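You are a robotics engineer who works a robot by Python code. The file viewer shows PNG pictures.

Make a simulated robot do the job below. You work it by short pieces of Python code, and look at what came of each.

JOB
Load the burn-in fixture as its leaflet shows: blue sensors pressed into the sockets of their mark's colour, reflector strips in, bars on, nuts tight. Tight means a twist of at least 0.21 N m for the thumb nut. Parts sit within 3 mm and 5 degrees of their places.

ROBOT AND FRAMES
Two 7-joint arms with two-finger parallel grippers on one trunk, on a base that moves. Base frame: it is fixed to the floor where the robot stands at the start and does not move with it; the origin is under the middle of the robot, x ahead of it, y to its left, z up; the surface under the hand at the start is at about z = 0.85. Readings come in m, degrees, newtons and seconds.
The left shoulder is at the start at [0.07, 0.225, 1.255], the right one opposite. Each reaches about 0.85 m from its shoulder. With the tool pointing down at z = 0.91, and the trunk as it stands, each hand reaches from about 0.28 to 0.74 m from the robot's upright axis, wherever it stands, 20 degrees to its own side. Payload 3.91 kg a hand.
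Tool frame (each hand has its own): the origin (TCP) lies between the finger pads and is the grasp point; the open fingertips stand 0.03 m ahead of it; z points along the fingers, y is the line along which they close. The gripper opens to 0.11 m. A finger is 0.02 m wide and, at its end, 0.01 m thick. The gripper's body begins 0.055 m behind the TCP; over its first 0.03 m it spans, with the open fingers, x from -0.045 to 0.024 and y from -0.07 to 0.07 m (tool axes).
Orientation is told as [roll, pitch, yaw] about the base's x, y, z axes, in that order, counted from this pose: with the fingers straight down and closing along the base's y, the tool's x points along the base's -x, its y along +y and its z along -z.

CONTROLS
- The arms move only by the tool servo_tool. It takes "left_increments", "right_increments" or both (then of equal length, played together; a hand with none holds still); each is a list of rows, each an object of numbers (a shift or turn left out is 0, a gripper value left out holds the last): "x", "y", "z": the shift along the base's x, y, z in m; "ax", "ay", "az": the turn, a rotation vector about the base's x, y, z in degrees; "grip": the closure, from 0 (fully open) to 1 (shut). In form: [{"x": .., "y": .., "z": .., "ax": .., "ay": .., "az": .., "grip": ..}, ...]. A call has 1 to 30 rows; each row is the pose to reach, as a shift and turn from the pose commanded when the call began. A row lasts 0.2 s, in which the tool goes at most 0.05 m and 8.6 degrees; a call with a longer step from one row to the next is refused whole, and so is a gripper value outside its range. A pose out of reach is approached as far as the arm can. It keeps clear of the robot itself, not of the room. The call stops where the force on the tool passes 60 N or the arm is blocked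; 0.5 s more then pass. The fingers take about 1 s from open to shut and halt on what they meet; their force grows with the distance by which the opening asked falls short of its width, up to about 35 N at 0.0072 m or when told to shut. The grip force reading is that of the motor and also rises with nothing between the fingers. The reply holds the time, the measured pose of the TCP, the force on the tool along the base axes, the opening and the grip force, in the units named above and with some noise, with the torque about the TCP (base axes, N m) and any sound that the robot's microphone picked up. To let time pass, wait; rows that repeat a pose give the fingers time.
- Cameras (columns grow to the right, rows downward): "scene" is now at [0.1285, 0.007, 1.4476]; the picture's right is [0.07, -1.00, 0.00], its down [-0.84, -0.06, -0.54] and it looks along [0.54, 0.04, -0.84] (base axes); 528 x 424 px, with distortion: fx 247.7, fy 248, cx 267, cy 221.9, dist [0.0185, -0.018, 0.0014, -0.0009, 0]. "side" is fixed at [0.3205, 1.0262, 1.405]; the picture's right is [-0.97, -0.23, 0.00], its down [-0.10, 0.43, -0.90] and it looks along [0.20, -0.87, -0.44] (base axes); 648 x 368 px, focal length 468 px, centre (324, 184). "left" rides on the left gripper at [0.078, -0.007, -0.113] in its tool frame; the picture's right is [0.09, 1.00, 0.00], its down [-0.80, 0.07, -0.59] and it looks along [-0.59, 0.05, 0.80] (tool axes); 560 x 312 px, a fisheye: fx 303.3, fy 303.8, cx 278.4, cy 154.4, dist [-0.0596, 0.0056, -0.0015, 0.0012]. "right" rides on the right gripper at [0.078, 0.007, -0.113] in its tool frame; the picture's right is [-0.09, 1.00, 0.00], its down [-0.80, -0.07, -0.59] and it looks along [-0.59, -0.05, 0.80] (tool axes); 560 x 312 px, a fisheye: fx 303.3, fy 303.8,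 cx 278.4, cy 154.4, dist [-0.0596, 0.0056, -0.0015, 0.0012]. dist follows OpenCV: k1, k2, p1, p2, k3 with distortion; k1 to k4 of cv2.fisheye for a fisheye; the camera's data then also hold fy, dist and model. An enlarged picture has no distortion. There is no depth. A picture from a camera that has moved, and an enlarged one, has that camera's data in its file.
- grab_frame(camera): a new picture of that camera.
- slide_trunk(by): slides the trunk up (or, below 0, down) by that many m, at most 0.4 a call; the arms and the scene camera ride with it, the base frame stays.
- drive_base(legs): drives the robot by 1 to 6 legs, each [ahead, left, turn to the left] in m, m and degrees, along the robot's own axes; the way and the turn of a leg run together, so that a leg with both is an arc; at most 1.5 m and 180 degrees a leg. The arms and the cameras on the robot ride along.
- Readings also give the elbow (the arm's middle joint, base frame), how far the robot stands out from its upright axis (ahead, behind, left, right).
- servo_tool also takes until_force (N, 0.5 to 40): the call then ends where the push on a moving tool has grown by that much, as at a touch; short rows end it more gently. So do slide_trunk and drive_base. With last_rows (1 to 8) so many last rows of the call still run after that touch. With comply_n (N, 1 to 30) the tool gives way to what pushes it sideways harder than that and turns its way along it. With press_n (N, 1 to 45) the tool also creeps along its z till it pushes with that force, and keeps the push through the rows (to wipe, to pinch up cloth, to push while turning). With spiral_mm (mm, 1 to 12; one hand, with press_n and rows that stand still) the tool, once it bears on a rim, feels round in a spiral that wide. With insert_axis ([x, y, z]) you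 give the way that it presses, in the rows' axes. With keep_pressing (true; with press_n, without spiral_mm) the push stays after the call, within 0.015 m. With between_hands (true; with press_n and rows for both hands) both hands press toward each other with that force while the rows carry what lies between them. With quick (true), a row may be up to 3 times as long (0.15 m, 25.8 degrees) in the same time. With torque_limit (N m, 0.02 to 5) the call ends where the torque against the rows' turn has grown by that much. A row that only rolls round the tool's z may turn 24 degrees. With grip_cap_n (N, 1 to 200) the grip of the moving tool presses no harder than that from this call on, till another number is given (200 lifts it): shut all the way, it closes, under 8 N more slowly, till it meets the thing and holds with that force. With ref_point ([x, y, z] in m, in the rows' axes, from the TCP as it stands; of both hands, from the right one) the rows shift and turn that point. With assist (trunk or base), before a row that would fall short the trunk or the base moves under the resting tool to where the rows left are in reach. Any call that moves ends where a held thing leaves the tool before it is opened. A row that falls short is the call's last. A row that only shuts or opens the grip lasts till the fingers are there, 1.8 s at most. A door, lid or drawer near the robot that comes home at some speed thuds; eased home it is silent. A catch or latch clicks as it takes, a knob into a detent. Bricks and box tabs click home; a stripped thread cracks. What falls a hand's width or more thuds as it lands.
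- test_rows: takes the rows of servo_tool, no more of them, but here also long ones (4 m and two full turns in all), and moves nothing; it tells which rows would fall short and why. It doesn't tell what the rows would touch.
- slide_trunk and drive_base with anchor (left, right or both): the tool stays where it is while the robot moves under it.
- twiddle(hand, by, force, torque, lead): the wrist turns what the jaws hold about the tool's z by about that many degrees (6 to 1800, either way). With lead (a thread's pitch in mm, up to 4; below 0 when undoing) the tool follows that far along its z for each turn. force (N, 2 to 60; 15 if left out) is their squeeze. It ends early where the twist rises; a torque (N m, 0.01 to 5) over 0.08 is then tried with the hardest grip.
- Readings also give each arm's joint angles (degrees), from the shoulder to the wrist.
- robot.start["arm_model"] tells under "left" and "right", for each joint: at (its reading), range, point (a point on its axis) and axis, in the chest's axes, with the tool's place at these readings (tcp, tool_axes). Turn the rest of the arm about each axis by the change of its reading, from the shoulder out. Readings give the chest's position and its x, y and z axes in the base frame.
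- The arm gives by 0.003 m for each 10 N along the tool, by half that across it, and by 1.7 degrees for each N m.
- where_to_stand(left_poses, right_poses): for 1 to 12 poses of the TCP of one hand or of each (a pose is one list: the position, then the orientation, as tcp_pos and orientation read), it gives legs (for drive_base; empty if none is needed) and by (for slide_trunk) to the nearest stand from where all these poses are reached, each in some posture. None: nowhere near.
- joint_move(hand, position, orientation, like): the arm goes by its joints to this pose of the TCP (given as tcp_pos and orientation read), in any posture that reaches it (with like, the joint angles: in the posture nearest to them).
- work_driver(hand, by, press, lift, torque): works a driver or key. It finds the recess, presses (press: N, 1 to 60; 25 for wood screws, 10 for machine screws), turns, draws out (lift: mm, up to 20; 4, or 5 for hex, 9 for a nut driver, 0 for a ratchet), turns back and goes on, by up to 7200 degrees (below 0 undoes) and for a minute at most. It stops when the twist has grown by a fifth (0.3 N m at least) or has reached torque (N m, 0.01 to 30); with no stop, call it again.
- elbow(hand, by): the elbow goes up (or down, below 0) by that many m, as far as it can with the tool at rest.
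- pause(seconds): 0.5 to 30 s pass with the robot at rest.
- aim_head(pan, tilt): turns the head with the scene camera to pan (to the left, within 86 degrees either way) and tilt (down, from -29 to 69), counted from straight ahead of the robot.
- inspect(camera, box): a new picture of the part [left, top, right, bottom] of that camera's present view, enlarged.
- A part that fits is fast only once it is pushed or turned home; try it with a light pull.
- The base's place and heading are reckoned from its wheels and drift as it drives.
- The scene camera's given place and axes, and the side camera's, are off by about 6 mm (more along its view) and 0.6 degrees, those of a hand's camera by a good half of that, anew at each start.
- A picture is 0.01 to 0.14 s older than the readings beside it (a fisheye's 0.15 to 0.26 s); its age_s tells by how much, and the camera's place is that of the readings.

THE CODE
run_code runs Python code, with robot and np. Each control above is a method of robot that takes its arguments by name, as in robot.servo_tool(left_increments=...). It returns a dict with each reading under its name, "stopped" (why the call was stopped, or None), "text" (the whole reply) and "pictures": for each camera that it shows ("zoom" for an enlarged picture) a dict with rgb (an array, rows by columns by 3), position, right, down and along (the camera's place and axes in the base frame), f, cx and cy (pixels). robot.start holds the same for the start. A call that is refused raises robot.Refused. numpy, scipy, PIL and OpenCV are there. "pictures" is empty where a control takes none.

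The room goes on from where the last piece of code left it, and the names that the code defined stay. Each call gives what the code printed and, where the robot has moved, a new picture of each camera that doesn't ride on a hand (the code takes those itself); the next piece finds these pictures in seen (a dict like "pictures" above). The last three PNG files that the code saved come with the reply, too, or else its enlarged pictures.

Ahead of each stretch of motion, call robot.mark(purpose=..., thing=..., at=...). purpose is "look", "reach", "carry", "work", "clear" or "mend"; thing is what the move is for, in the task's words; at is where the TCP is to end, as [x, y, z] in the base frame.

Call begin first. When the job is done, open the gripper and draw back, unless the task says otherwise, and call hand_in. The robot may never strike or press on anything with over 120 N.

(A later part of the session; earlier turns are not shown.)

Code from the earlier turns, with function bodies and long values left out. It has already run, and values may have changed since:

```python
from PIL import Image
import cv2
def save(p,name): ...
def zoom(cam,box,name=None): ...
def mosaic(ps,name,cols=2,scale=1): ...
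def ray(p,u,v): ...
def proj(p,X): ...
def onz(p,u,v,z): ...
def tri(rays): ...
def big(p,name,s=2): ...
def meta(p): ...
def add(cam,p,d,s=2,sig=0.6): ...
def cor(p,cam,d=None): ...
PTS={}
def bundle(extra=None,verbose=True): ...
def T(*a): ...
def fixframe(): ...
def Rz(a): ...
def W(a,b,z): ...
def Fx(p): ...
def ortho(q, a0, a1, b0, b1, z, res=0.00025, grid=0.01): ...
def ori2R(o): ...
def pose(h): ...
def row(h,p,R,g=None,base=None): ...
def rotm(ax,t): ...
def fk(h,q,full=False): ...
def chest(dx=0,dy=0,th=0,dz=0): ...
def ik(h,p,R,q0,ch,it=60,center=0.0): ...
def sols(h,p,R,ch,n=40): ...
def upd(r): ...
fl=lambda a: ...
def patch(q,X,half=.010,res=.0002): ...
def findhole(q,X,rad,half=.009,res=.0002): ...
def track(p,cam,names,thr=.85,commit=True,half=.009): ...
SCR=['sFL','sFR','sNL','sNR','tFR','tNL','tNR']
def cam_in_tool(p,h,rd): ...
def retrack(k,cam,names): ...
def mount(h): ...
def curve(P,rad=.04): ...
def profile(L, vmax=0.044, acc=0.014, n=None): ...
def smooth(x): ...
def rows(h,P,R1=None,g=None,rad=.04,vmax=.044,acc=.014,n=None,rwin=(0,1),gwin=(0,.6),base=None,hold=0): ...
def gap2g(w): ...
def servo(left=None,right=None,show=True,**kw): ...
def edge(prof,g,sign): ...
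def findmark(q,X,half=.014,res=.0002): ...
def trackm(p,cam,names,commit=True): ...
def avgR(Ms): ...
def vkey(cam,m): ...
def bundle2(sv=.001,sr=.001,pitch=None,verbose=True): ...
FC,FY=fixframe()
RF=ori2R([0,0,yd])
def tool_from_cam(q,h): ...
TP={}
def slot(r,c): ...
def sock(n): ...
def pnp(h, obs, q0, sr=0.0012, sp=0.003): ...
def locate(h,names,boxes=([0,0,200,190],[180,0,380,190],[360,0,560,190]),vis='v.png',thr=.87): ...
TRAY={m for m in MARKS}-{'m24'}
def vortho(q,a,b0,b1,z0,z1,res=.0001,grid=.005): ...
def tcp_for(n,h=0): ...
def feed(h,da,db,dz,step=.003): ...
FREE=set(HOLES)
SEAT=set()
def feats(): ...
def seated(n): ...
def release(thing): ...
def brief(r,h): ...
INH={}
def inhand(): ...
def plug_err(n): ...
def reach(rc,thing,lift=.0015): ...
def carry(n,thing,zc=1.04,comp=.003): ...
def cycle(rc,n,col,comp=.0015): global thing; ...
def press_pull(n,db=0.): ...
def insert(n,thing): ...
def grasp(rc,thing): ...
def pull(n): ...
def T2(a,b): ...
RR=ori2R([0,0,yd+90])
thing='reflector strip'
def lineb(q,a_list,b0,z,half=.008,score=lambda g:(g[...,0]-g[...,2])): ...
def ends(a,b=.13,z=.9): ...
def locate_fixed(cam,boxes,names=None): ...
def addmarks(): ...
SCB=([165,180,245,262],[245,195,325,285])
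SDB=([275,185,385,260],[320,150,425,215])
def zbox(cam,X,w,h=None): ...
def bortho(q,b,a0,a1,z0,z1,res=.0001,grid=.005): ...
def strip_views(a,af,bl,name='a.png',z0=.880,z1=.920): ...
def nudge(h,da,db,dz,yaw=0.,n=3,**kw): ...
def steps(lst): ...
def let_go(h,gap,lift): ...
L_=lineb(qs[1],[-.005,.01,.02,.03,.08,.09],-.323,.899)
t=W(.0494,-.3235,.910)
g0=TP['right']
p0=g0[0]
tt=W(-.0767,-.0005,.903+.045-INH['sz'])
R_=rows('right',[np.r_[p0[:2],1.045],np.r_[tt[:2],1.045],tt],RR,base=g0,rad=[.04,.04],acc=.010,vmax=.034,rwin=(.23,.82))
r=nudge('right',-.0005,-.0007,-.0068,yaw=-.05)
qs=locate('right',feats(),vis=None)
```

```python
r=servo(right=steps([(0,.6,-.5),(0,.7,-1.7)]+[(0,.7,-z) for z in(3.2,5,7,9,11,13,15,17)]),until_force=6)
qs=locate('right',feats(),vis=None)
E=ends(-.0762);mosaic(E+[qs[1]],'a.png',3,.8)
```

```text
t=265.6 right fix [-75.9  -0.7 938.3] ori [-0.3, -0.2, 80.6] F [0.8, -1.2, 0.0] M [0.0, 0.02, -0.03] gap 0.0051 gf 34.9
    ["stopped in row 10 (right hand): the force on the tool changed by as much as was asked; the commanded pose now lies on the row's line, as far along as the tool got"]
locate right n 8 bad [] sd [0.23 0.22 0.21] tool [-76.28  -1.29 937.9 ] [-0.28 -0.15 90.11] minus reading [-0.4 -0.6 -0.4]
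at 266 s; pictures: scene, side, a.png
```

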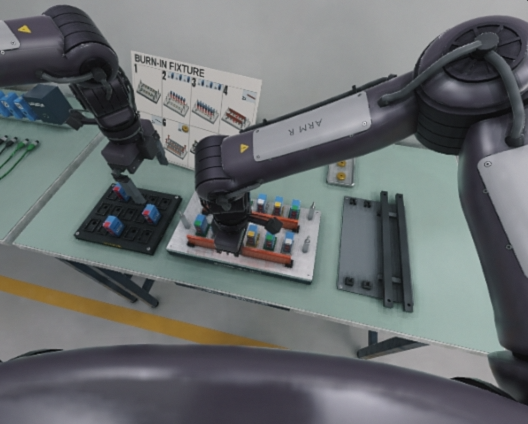

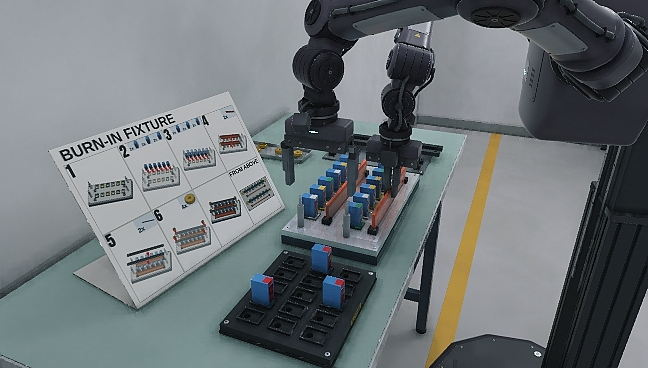

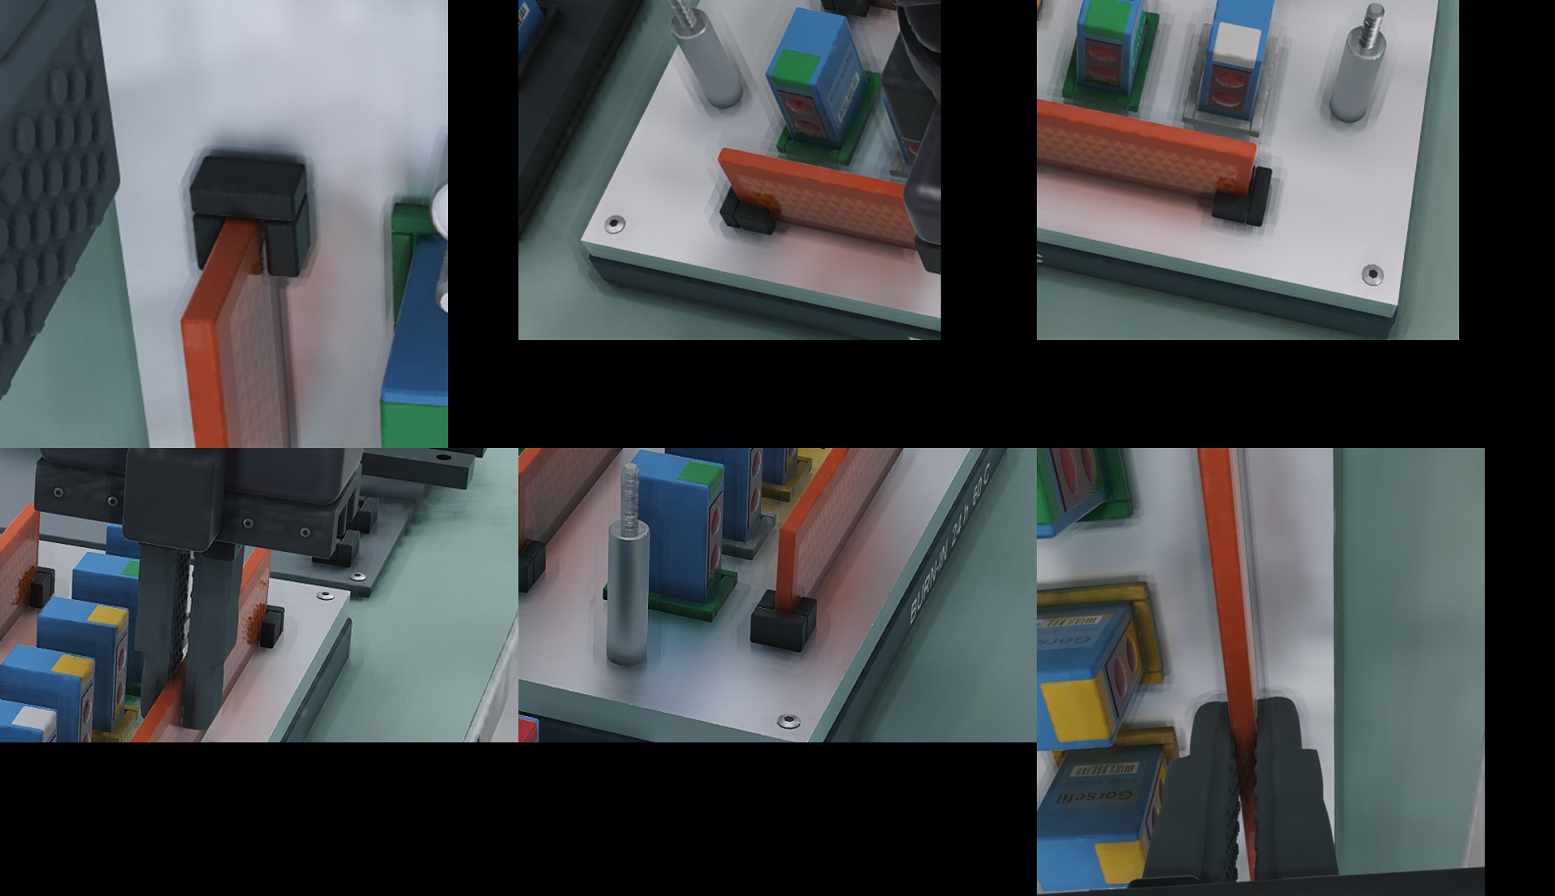

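```python
robot.mark(purpose='clear',thing=thing,at=fl(TP['right'][0]))
servo(right=[dict(grip=gap2g(.024))],show=False)
thing='bar'
def to_bar(b,zc=1.02):
    p0=TP['right'][0];t=W(.050,b,.899);tt=t+Rz(FY)@[0,.001,.024]
    R_=rows('right',[np.r_[p0[:2],zc],np.r_[tt[:2],zc],tt],RF,g=gap2g(.034),base=TP['right'],rad=[.04,.055],acc=.012,rwin=(.18,.85),gwin=(.3,.7))
    assert robot.test_rows(right_increments=R_)['text']=='every row is in reach'
    robot.mark(purpose='reach',thing=thing,at=fl(t))
    r=servo(right=R_)
    return locate('right',feats(),vis=None)
qs=to_bar(-.3673)
Image.fromarray(ortho(qs[1],-.02,.10,-.425,-.335,.880,.00015,.005)).save('a.png')
locate_fixed('scene',SCB);q=zbox('scene',W(.05,-.367,.89),110);big(q,'b.png',1.5)
```

```text
t=272.1 right fix [  47.2 -366.   923.3] ori [0.3, 0.0, -9.5] F [-0.2, -0.4, -0.3] M [0.01, 0.02, 0.04] gap 0.0331 gf 0.1
too few features ['sFR']
scene n 16 bad [] [ 0.9 -0.9  0. ]
at 272 s; pictures: scene, side, a.png, b.png
```

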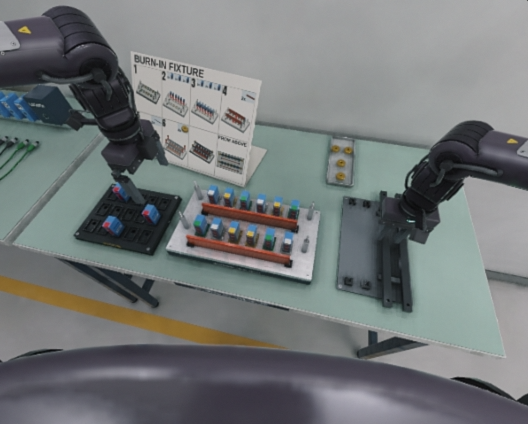

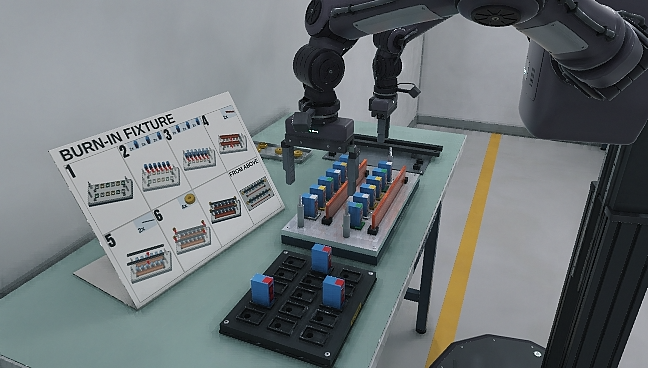

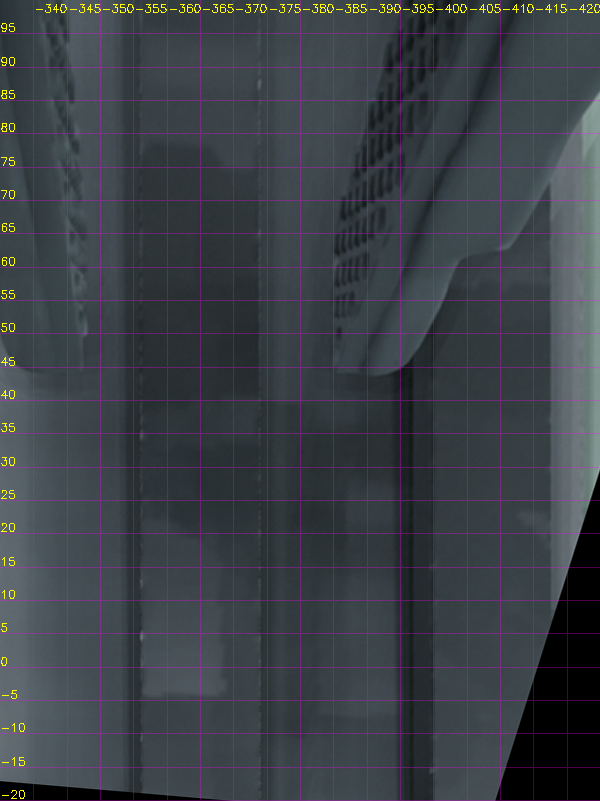

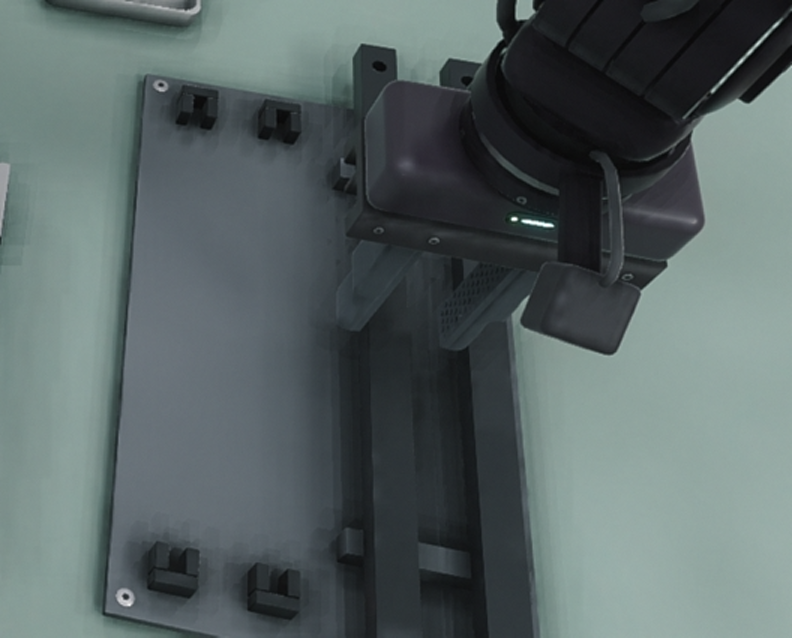

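```python
print(Fx(TP['right'][0])*1e3,TP['right'][1].as_euler('xyz',degrees=True))
def grip_bar(b):
    t=W(.0498,b,.899)
    R_=rows('right',[t],RF,base=TP['right'],acc=.008);R_.append(dict(R_[-1],grip=1.0))
    r=servo(right=R_);assert r['stopped'] is None and .015<r['right_finger_gap']<.019
    locate('right',feats(),vis=None);print(Fx(TP['right'][0])*1e3)
    INH['bz']=.880-TP['right'][0][2]
def carry_bar(a):
    g0=TP['right'];p0=g0[0];zt=.9577+.009+.012-INH['bz'];tt=W(a,-.0005,zt);zc=zt+.03
    R_=rows('right',[np.r_[p0[:2],zc],np.r_[tt[:2],zc],tt],RR,base=g0,rad=[.04,.03],acc=.008,vmax=.03,rwin=(.24,.86))
    print(len(R_),[(round(Fx(p0+[x['x'],x['y'],x['z']])[1]*1e3),round(float(p0[2]+x['z']),3),round(x['az'])) for x in R_])
    assert robot.test_rows(right_increments=R_)['text']=='every row is in reach'
    robot.mark(purpose='carry',thing=thing,at=fl(W(a,0,.946-INH['bz'])))
    r=servo(right=R_)
    qs=locate('right',feats(),vis=None);ql=locate('left',feats(),vis=None);locate_fixed('scene',SCB);locate_fixed('side',SDB)
    return qs
grip_bar(-.3651)
qs=carry_bar(.072)
def bar_ends(a,z=.965): return [zbox('left',W(a,.16,z),70),zbox('scene',W(a,.16,z),42),zbox('scene',W(a,-.16,z),42),zbox('side',W(a,-.16,z),45),zbox('side',W(a,.16,z),45)]
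E=bar_ends(.072);mosaic(E+[qs[1]],'a.png',3,.9)
```

```text
[  47.5405 -365.6784  923.3681] [ 0.2358  0.0893 -9.4336]
t=273.9 right fix [  51.9 -364.8  899.4] ori [-0.3, 0.2, -9.5] F [-0.1, -0.7, -0.5] M [0.01, 0.02, -0.03] gap 0.0175 gf 35.3
too few features []
[  51.3001 -364.484   899.5196]
27 [(-364, 0.904, 0), (-364, 0.913, 0), (-364, 0.929, 0), (-364, 0.95, 0), (-364, 0.972, 0), (-364, 0.993, 0), (-358, 1.014, 0), (-341, 1.026, 2), (-320, 1.028, 6), (-298, 1.028, 10), (-276, 1.028, 16), (-255, 1.028, 23), (-233, 1.028, 30), (-212, 1.028, 38), (-190, 1.028, 46), (-169, 1.028, 54), (-147, 1.028, 62), (-126, 1.028, 69), (-104, 1.028, 76), (-82, 1.028, 81), (-61, 1.028, 86), (-39, 1.028, 89), (-19, 1.027, 90), (-6, 1.018, 90), (-1, 1.007, 90), (-1, 1.001, 90), (0, 0.998, 90)]
t=280.4 right fix [ 73.   -1.2 997.2] ori [0.3, -0.2, 80.7] F [0.1, -0.8, -2.0] M [0.0, 0.03, 0.02] gap 0.0175 gf 34.9
locate right n 12 bad [('mN1', np.float64(9.9)), ('mN2', np.float64(10.9)), ('mN3', np.float64(12.7)), ('mN4', np.float64(15.1)), ('mN5', np.float64(18.0))] sd [0.67 0.38 0.57] tool [ 77.35  -1.91 998.4 ] [ 0.35 -0.28 90.36] minus reading [ 4.4 -0.7  1.2]
locate left n 13 bad [] sd [0.4  0.33 0.19] tool [   0.61  221.69 1045.06] [ -0.14  -0.42 -89.69] minus reading [-1.4 -0.3 -0.3]
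scene n 15 bad [] [ 0.6 -0.8  0.1]
side n 15 bad [('mN4', np.float64(2.7)), ('sNR', np.float64(2.9))] [1.  0.8 1.8]
at 280 s; pictures: scene, side, a.png
```

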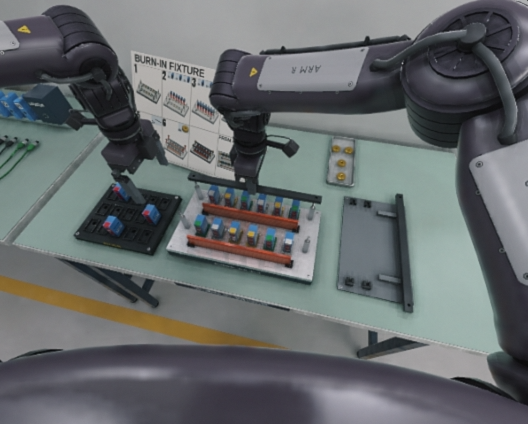

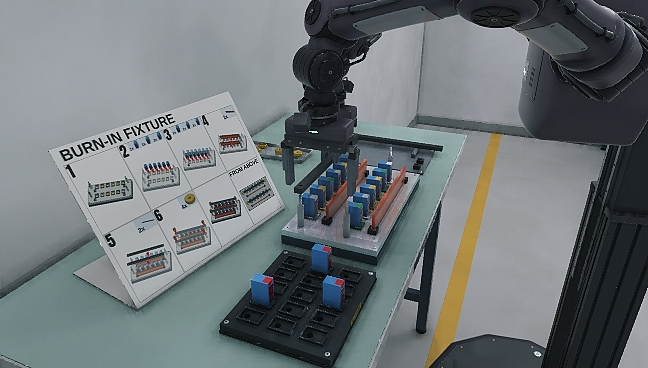

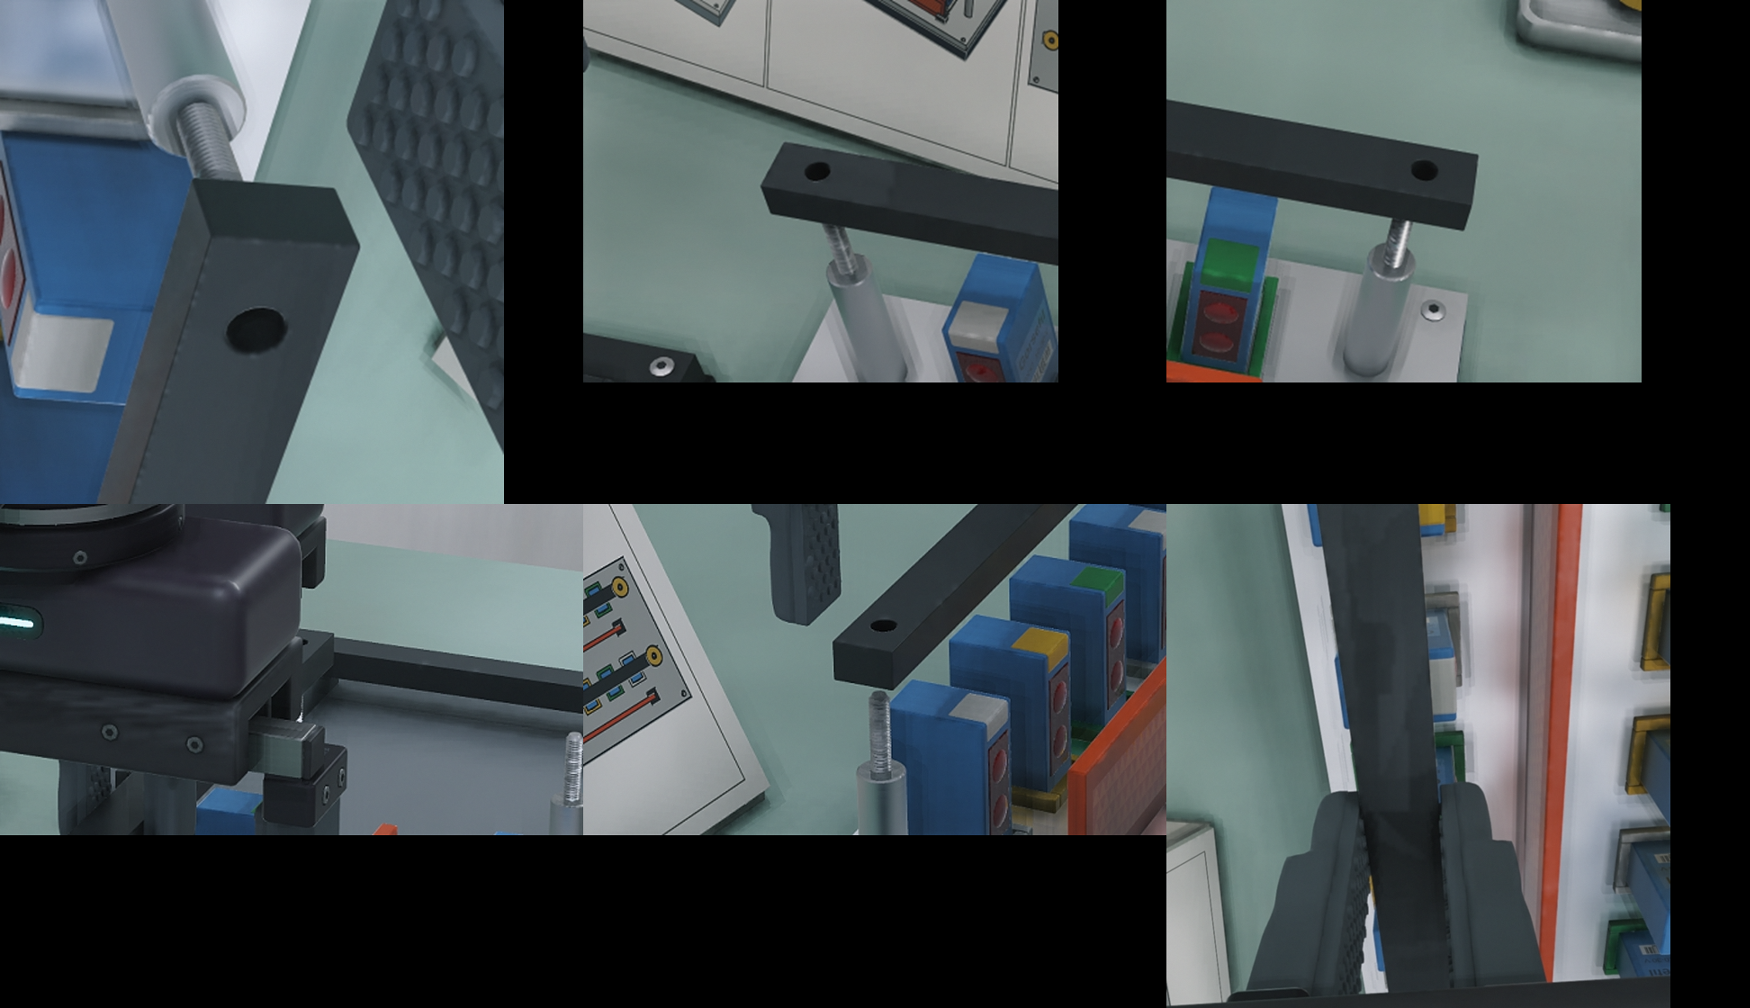

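```python
HID={'mF%d'%i for i in range(6)}
def feats(): return [x for x in sorted(TRAY)+sorted(FREE)+sorted(SEAT)+SCR if x not in HID]
def bar_measure(a,show='a.png'):
    qs=locate('right',feats(),vis=None);locate('left',feats(),vis=None);locate_fixed('scene',SCB)
    tp,tR=TP['right'];zt=tp[2]+INH['bz']
    E=bar_ends(a,zt-.01);rays=[];V=[]
    for q in(E[0],E[1],E[4]):
        f=findhole(q,W(a,.16,zt),.0036,.013,.0002)
        if f is not None:
            V.append(f[2])
            if f[1]>.7: d=f[0]-q['position'];rays.append((q['position'],d/np.linalg.norm(d)))
    XL,e=tri(rays);print('left hole',np.round(Fx(XL)*1e3,2),np.round(np.array(e)*1e3,2))
    f=findhole(E[2],W(a,-.16,zt),.0036,.013,.0002);V.append(f[2]);d=f[0]-E[2]['position']
    u=tR.apply([1,0,0]);zr=XL[2]-.32*u[2];XR=E[2]['position']+d*(zr-E[2]['position'][2])/d[2]
    print('right hole (scene, z by tool tilt)',np.round(Fx(XR)*1e3,2),' by tool yaw',np.round(Fx(XL-.3203*u)*1e3,2),round(f[1],2))
    f=findhole(E[3],W(a,-.16,zt),.0036,.013,.0002)
    if f is not None and f[1]>.8:
        V.append(f[2]);d2=f[0]-E[3]['position'];X,e=tri([(E[2]['position'],d/np.linalg.norm(d)),(E[3]['position'],d2/np.linalg.norm(d2))]);print('right hole (scene+side)',np.round(Fx(X)*1e3,2),e)
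    ims=[cv2.resize(v,(260,260)) for v in V]
    mosaic(ims,show,5);return XL,XR,E,qs
XL,XR,E,qs=bar_measure(.072)
for n in('pFL','pFR','pNL','pNR'): print(n,Fx(PTS[n])*1e3)
A=ortho(E[0],.055,.09,.14,.18,.934,.0001,.005);B=ortho(E[1],.055,.09,.14,.18,.934,.0001,.005);C_=ortho(E[2],.055,.09,-.18,-.14,.934,.0001,.005)
mosaic([A,B,C_],'b.png',3,1.2)
```

```text
locate right n 6 bad [] sd [0.36 0.36 0.45] tool [ 72.21  -1.76 997.59] [ 0.25 -0.2  90.2 ] minus reading [-0.8 -0.6  0.4]
locate left n 11 bad [] sd [0.43 0.33 0.22] tool [   0.65  221.7  1045.08] [ -0.15  -0.43 -89.68] minus reading [-1.4 -0.3 -0.3]
scene n 9 bad [] [ 0.5 -0.5 -0.1]
left hole [ 70.99 158.34 978.01] [0.09 0.07 0.08]
right hole (scene, z by tool tilt) [  71.57 -162.5   976.91]  by tool yaw [  72.11 -161.95  976.91] 0.97
pFL [ 71.9849 160.701  957.0831]
pFR [  71.9043 -159.9683  957.6491]
pNL [-30.2255 160.0083 957.6813]
pNR [ -30.4193 -160.0151  957.6675]
at 280 s; pictures: a.png, b.png
```

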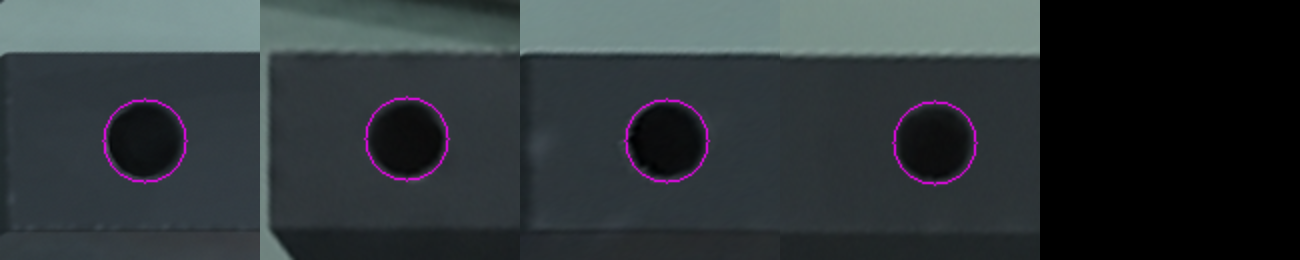

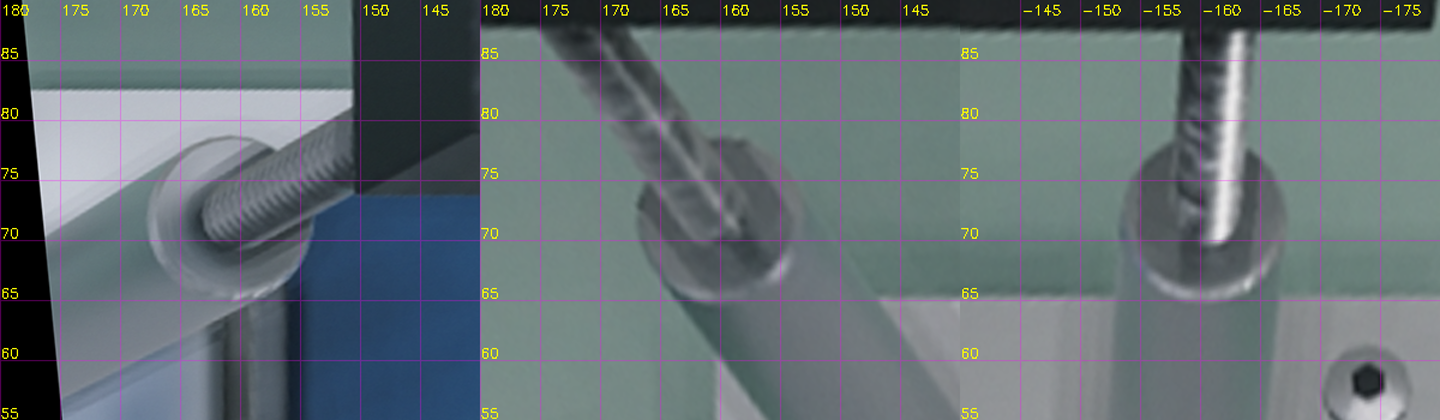

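```python
r=nudge('right',.0006,.0018,-.0056,yaw=-.13)
XL,XR,E,qs=bar_measure(.072)
```

```text
t=281.2 right fix [ 73.2   0.2 991.3] ori [0.3, -0.2, 80.8] F [-0.3, 0.4, -2.2] M [0.01, 0.0, -0.02] gap 0.0175 gf 34.6
locate right n 6 bad [] sd [0.31 0.3  0.32] tool [ 72.56   0.2  992.49] [ 0.25 -0.06 90.24] minus reading [-0.6  0.   1.2]
locate left n 11 bad [] sd [0.42 0.33 0.22] tool [   0.73  221.77 1044.97] [ -0.15  -0.43 -89.67] minus reading [-1.3 -0.3 -0.4]
scene n 9 bad [] [ 0.6 -0.5 -0.1]
left hole [ 71.67 160.39 972.97] [0.24 0.12 0.2 ]
right hole (scene, z by tool tilt) [  71.79 -160.02  972.64]  by tool yaw [  73.03 -159.9   972.64] 0.96
at 281 s; pictures: scene, side, a.png
```

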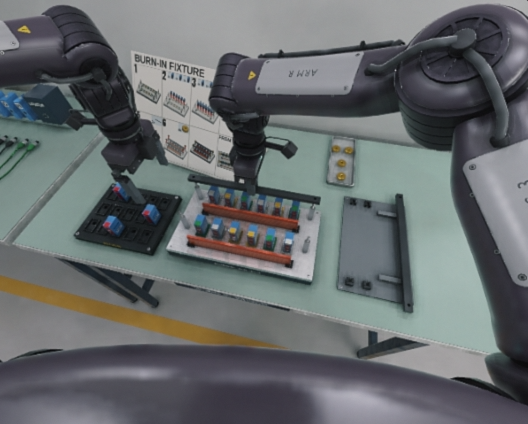

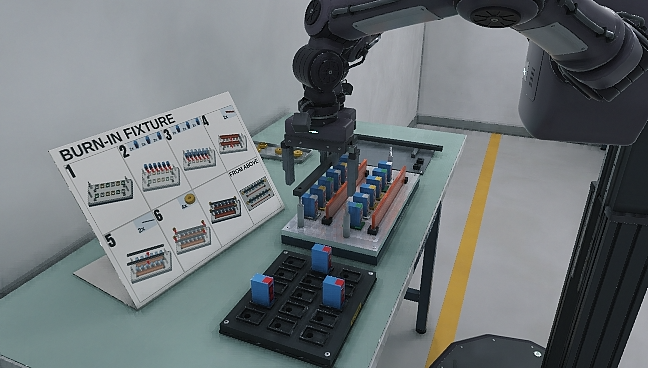

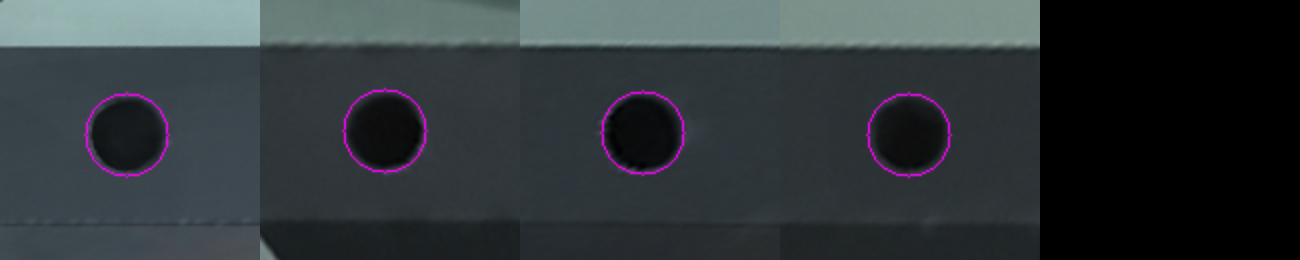

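```python
R_=steps([(-.3,-.1,-.4),(-.35,-.1,-1.4),(-.35,-.1,-2.8),(-.35,-.1,-4.5)]+[(-.35,-.1,-z) for z in(7,10,14,18,22,25,27.5,29.5)])
for x in R_: x['az']=-.22
r=servo(right=R_,until_force=5)
qs=locate('right',feats(),vis=None)
E=bar_ends(.072,.945);mosaic(E+[qs[1]],'a.png',3,.8)
```

```text
t=284.4 right fix [ 72.1   0.9 965.9] ori [0.1, 0.0, 80.4] F [-0.7, -0.5, 0.2] M [-0.11, 0.04, 0.11] gap 0.0175 gf 35.1
    ["stopped in row 12 (right hand): the force on the tool changed by as much as was asked; the commanded pose now lies on the row's line, as far along as the tool got"]
locate right n 5 bad [] sd [0.28 0.26 0.23] tool [ 73.12   0.39 965.47] [ 0.24  0.01 89.83] minus reading [ 1.  -0.5 -0.4]
at 284 s; pictures: scene, side, a.png
```

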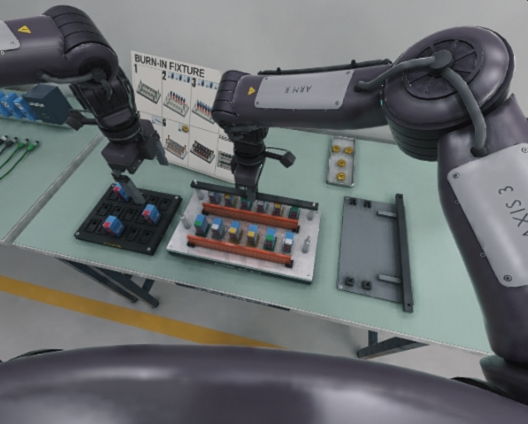

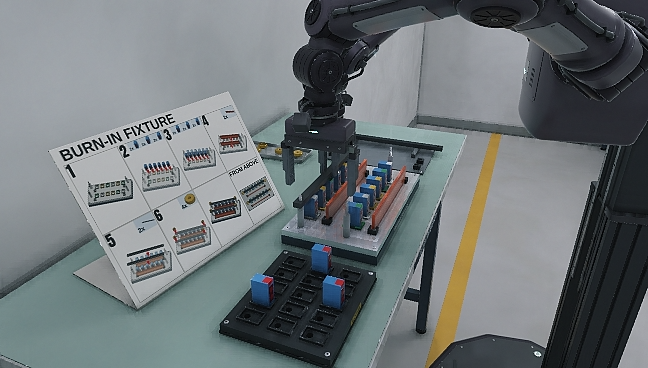

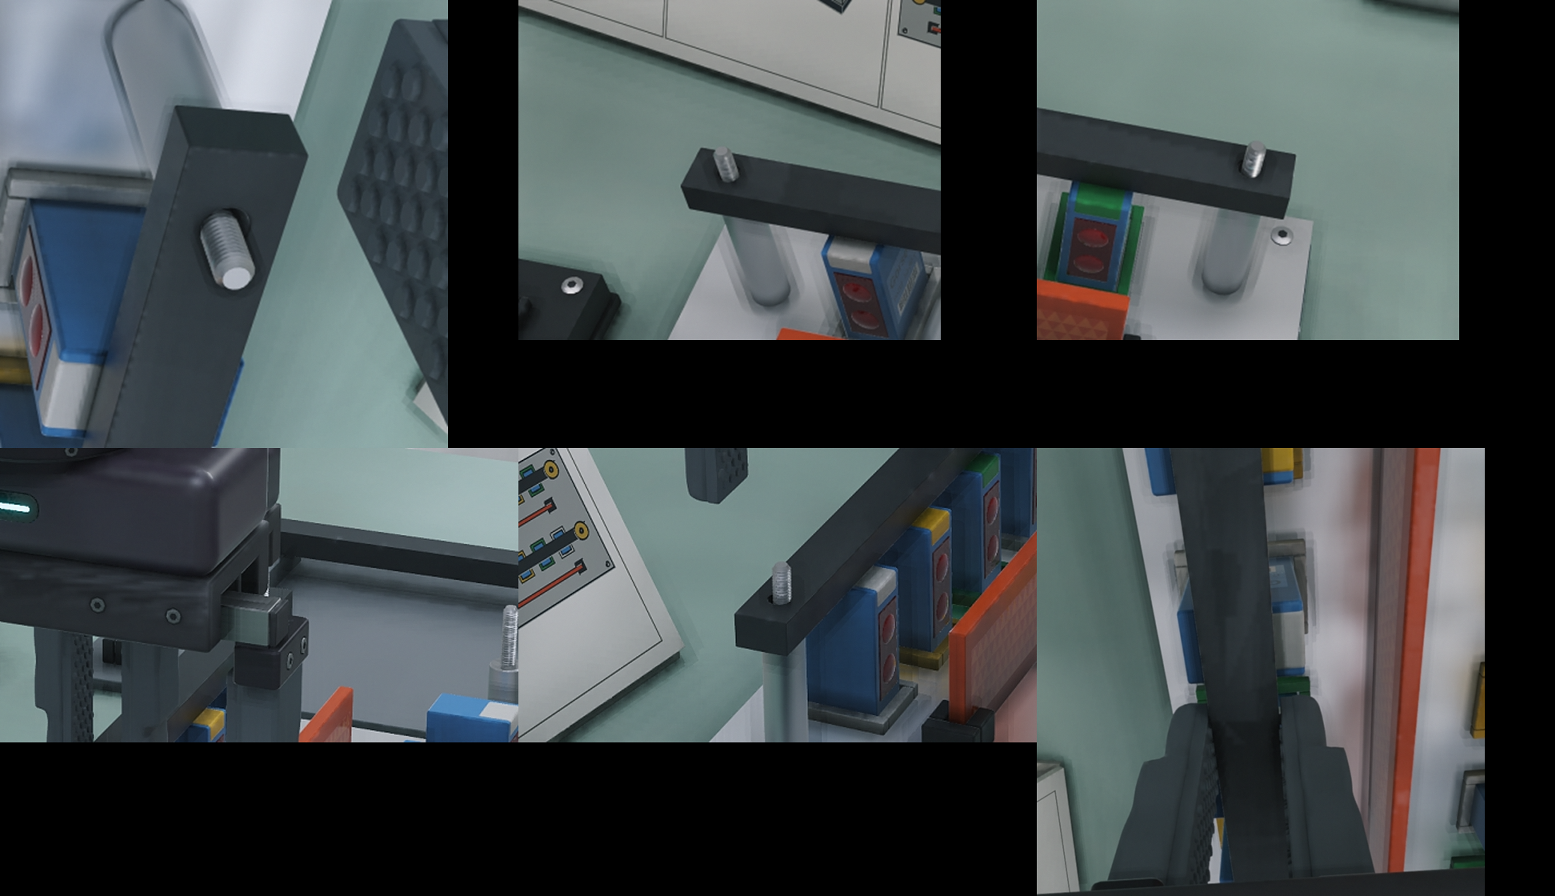

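```python
robot.mark(purpose='clear',thing=thing,at=fl(TP['right'][0]))
servo(right=[dict(grip=gap2g(.034))],show=False)
qs=to_bar(-.4108,zc=1.025)
print(Fx(TP['right'][0])*1e3,TP['right'][1].as_euler('xyz',degrees=True))
im=ortho(qs[1],-.02,.10,-.45,-.37,.880,.00015,.005);Image.fromarray(im).save('a.png')
E=bar_ends(.072,.945);mosaic([E[0],E[1],E[2]],'b.png',3,.8)
```

```text
t=291.1 right fix [  49.2 -409.1  922.9] ori [0.1, 0.1, -9.1] F [0.0, -0.2, 0.1] M [0.01, 0.03, -0.03] gap 0.0343 gf 0.0
too few features []
[  49.3965 -408.9798  923.6798] [ 0.085   0.0986 -9.127 ]
at 291 s; pictures: scene, side, a.png, b.png
```

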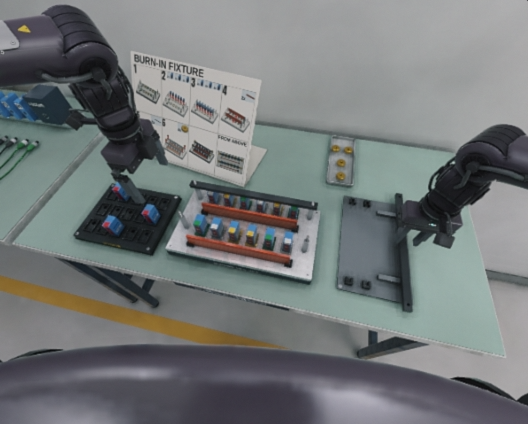

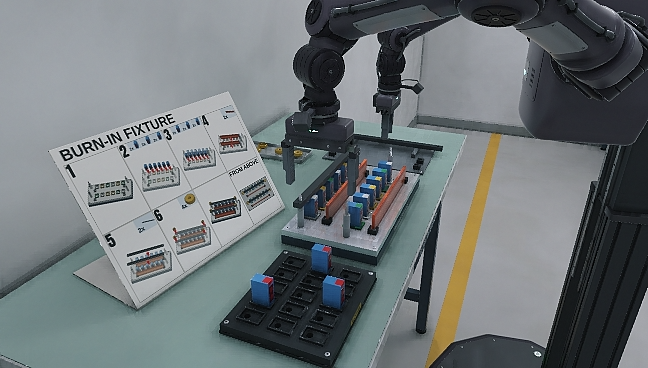

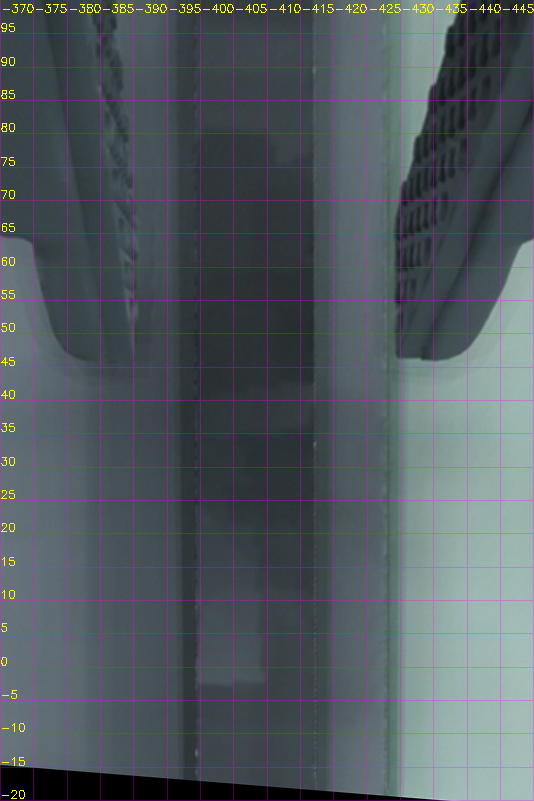

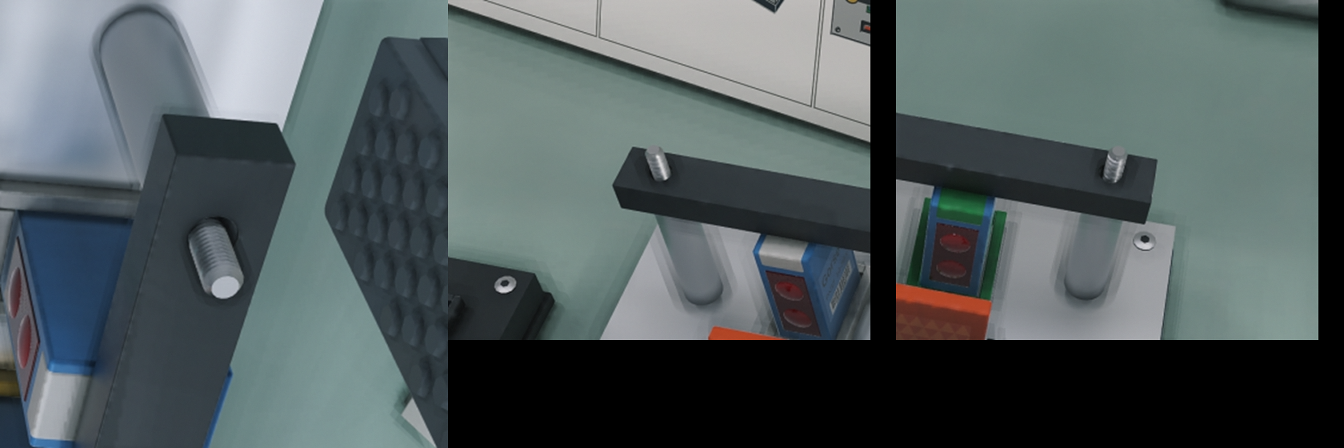

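```python
HID|={'mN%d'%i for i in range(6)}
SCB=([165,180,245,262],[245,195,325,285],[70,170,190,260]);SDB=([275,185,385,260],[320,150,425,215],[215,225,385,368])
grip_bar(-.4086)
qs=carry_bar(-.0302)
XL,XR,E,qs=bar_measure(-.0302)
mosaic(E+[qs[1]],'b.png',3,.8)
```

```text
t=292.9 right fix [  49.2 -408.8  896.5] ori [-0.1, -0.2, -9.7] F [0.0, -0.6, -0.7] M [0.03, 0.02, 0.01] gap 0.0173 gf 34.4
too few features []
[  49.7748 -409.6185  897.5786]
27 [(-410, 0.902, 0), (-410, 0.913, 0), (-410, 0.93, 0), (-410, 0.954, 0), (-410, 0.977, 0), (-408, 1.001, 0), (-395, 1.02, 0), (-372, 1.026, 2), (-349, 1.026, 6), (-326, 1.026, 10), (-302, 1.026, 16), (-279, 1.026, 23), (-255, 1.026, 30), (-232, 1.026, 38), (-209, 1.026, 46), (-185, 1.026, 54), (-162, 1.026, 62), (-138, 1.026, 69), (-115, 1.026, 76), (-91, 1.026, 82), (-68, 1.026, 86), (-45, 1.026, 89), (-22, 1.026, 90), (-7, 1.018, 90), (-2, 1.006, 90), (-1, 0.999, 90), (-1, 0.996, 90)]
t=299.5 right fix [-29.5  -0.3 996.4] ori [-0.2, -0.2, 80.1] F [-0.1, -0.8, -1.9] M [0.03, -0.01, 0.02] gap 0.0173 gf 34.9
too few features ['sNR']
locate left n 11 bad [] sd [0.36 0.33 0.22] tool [   0.66  221.84 1045.1 ] [ -0.18  -0.48 -89.7 ] minus reading [-0.4 -0.5 -0.6]
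scene n 11 bad [] [-0.2  0.2 -0.1]
side n 13 bad [] [ 1.   0.4 -0.1]
too few features ['sNR']
locate left n 11 bad [] sd [0.36 0.33 0.22] tool [   0.66  221.84 1045.1 ] [ -0.18  -0.48 -89.7 ] minus reading [-0.4 -0.5 -0.6]
scene n 11 bad [] [-0.2  0.2 -0.1]
left hole [-29.41 160.68 978.06] [0.04 0.04]
right hole (scene, z by tool tilt) [ -30.26 -159.93  976.69]  by tool yaw [ -31.26 -159.62  976.69] 0.79
right hole (scene+side) [ -31.31 -159.83  978.23] [np.float64(8.281894690915232e-05), np.float64(8.281894690911322e-05)]
at 299 s; pictures: scene, side, a.png, b.png
```

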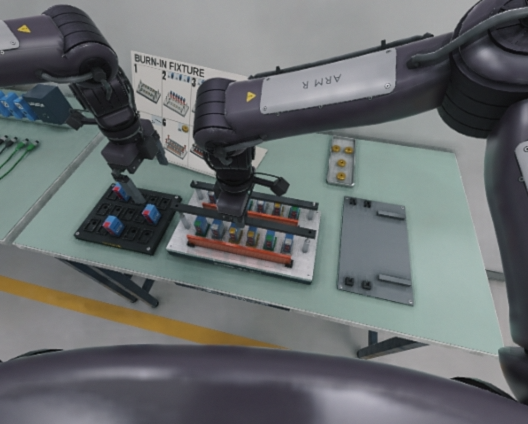

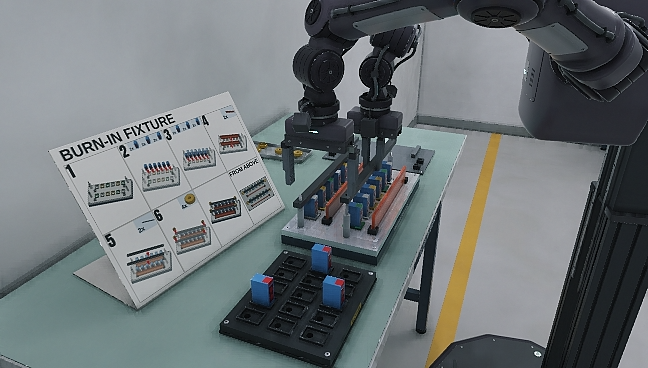

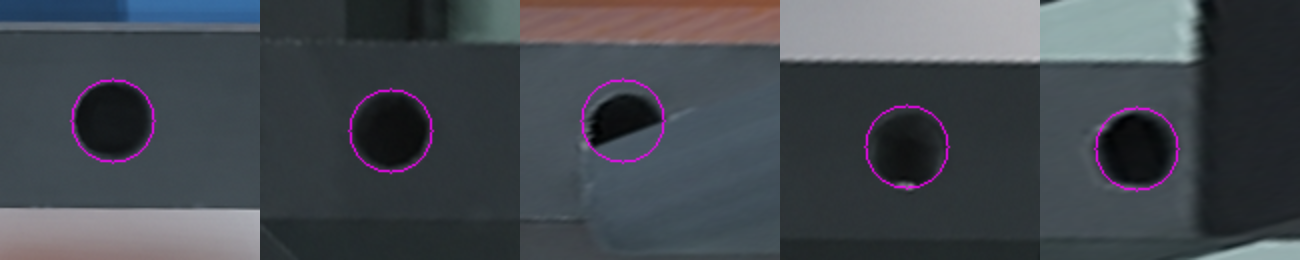

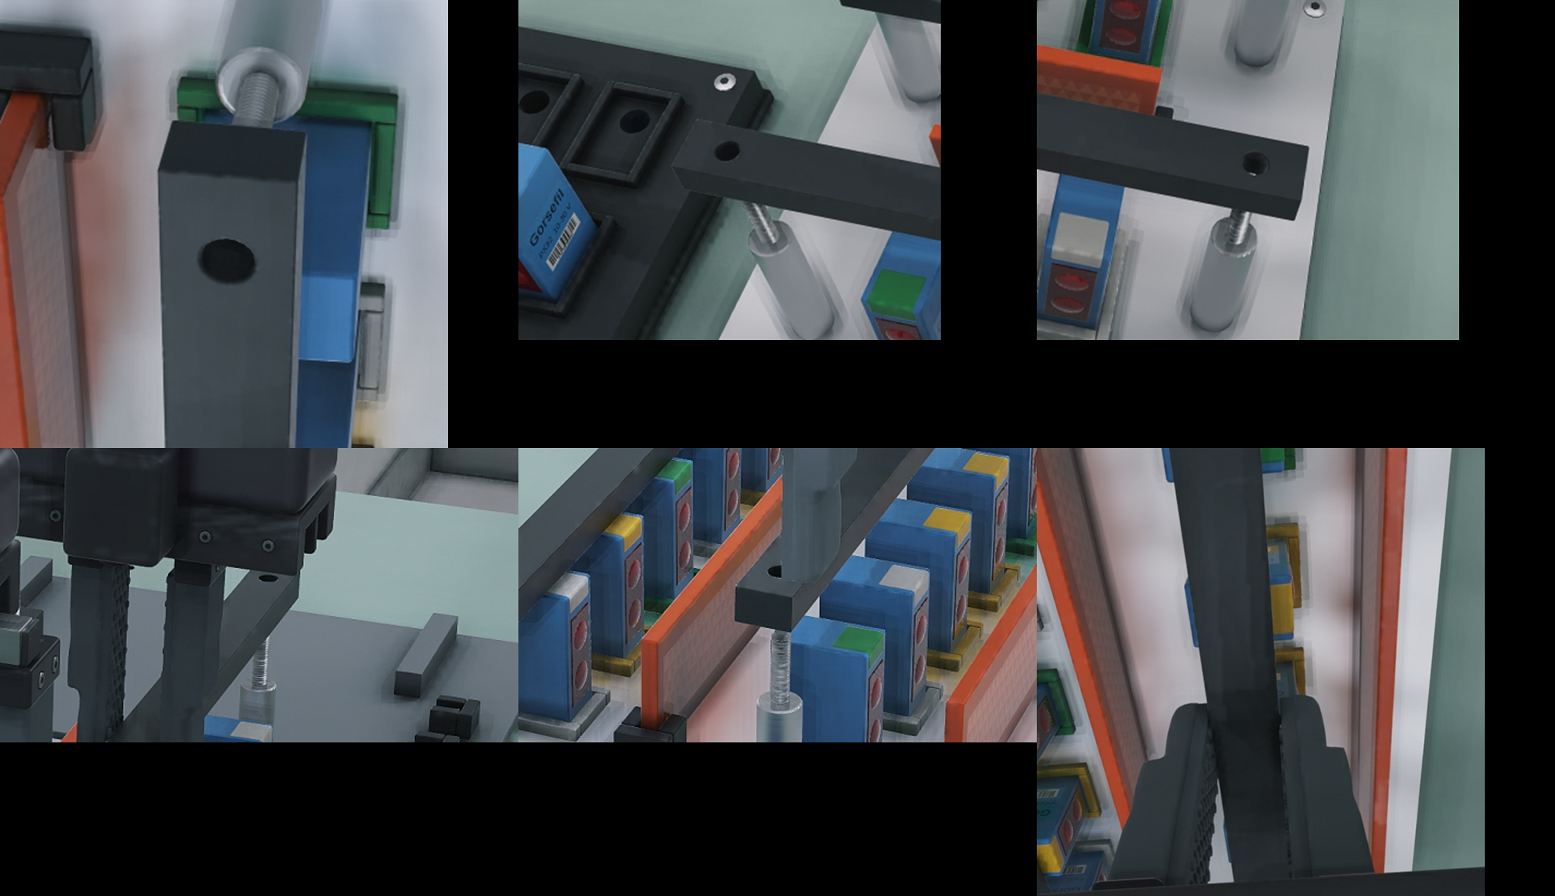

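```python
r=nudge('right',0,-.0003,-.0062,yaw=.31)
XL,XR,E,qs=bar_measure(-.0302)
```

```text
t=300.6 right fix [-31.1  -0.4 990.1] ori [-0.1, -0.2, 80.7] F [-0.3, 0.0, -1.6] M [0.0, -0.03, -0.03] gap 0.0173 gf 34.8
too few features ['sNR']
locate left n 11 bad [] sd [0.35 0.33 0.21] tool [   0.71  221.84 1045.05] [ -0.17  -0.49 -89.7 ] minus reading [-0.3 -0.7 -0.5]
scene n 11 bad [] [-0.2  0.2 -0. ]
left hole [-30.74 160.59 971.63] [0.4  0.44 0.27]
right hole (scene, z by tool tilt) [ -29.4  -159.99  971.47]  by tool yaw [ -30.04 -159.71  971.47] 0.68
at 301 s; pictures: scene, side, a.png
```

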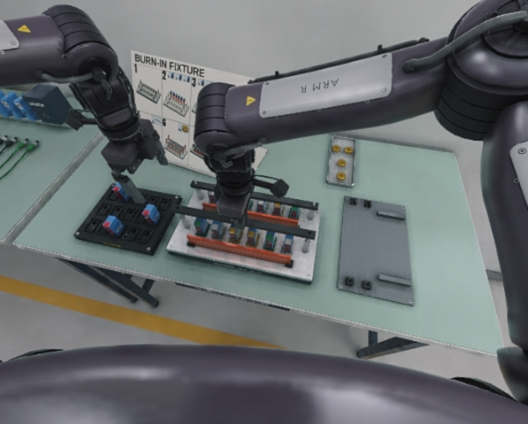

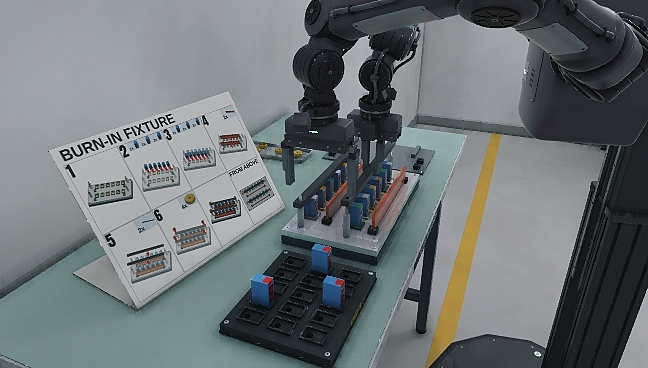

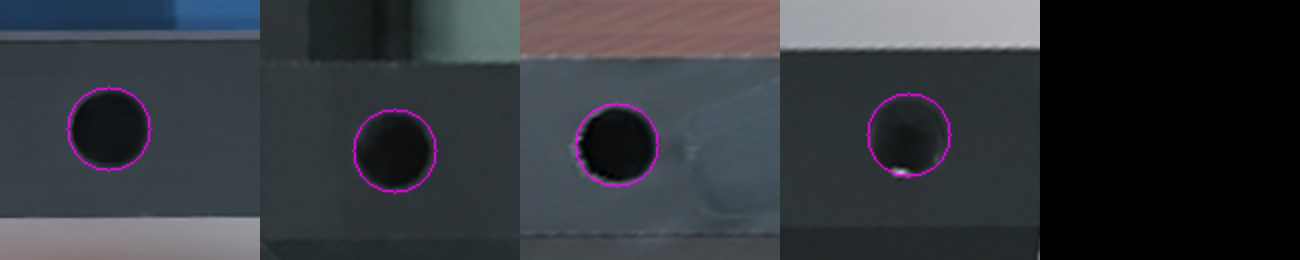

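```python
R_=steps([(0,-.2,-.8),(0,-.2,-2.2),(0,-.2,-4)]+[(0,-.2,-z) for z in(6.5,10,14,18,21.5,24,26,28)])
r=servo(right=R_,until_force=5)
qs=locate('right',feats(),vis=None)
E=bar_ends(-.0302,.945);mosaic(E+[qs[1]],'a.png',3,.8)
```

```text
t=303.1 right fix [-29.2  -1.8 965.2] ori [-0.1, -0.2, 80.7] F [-0.9, 0.4, 2.9] M [-0.22, 0.08, 0.03] gap 0.0173 gf 34.7
too few features []
at 303 s; pictures: scene, side, a.png
```

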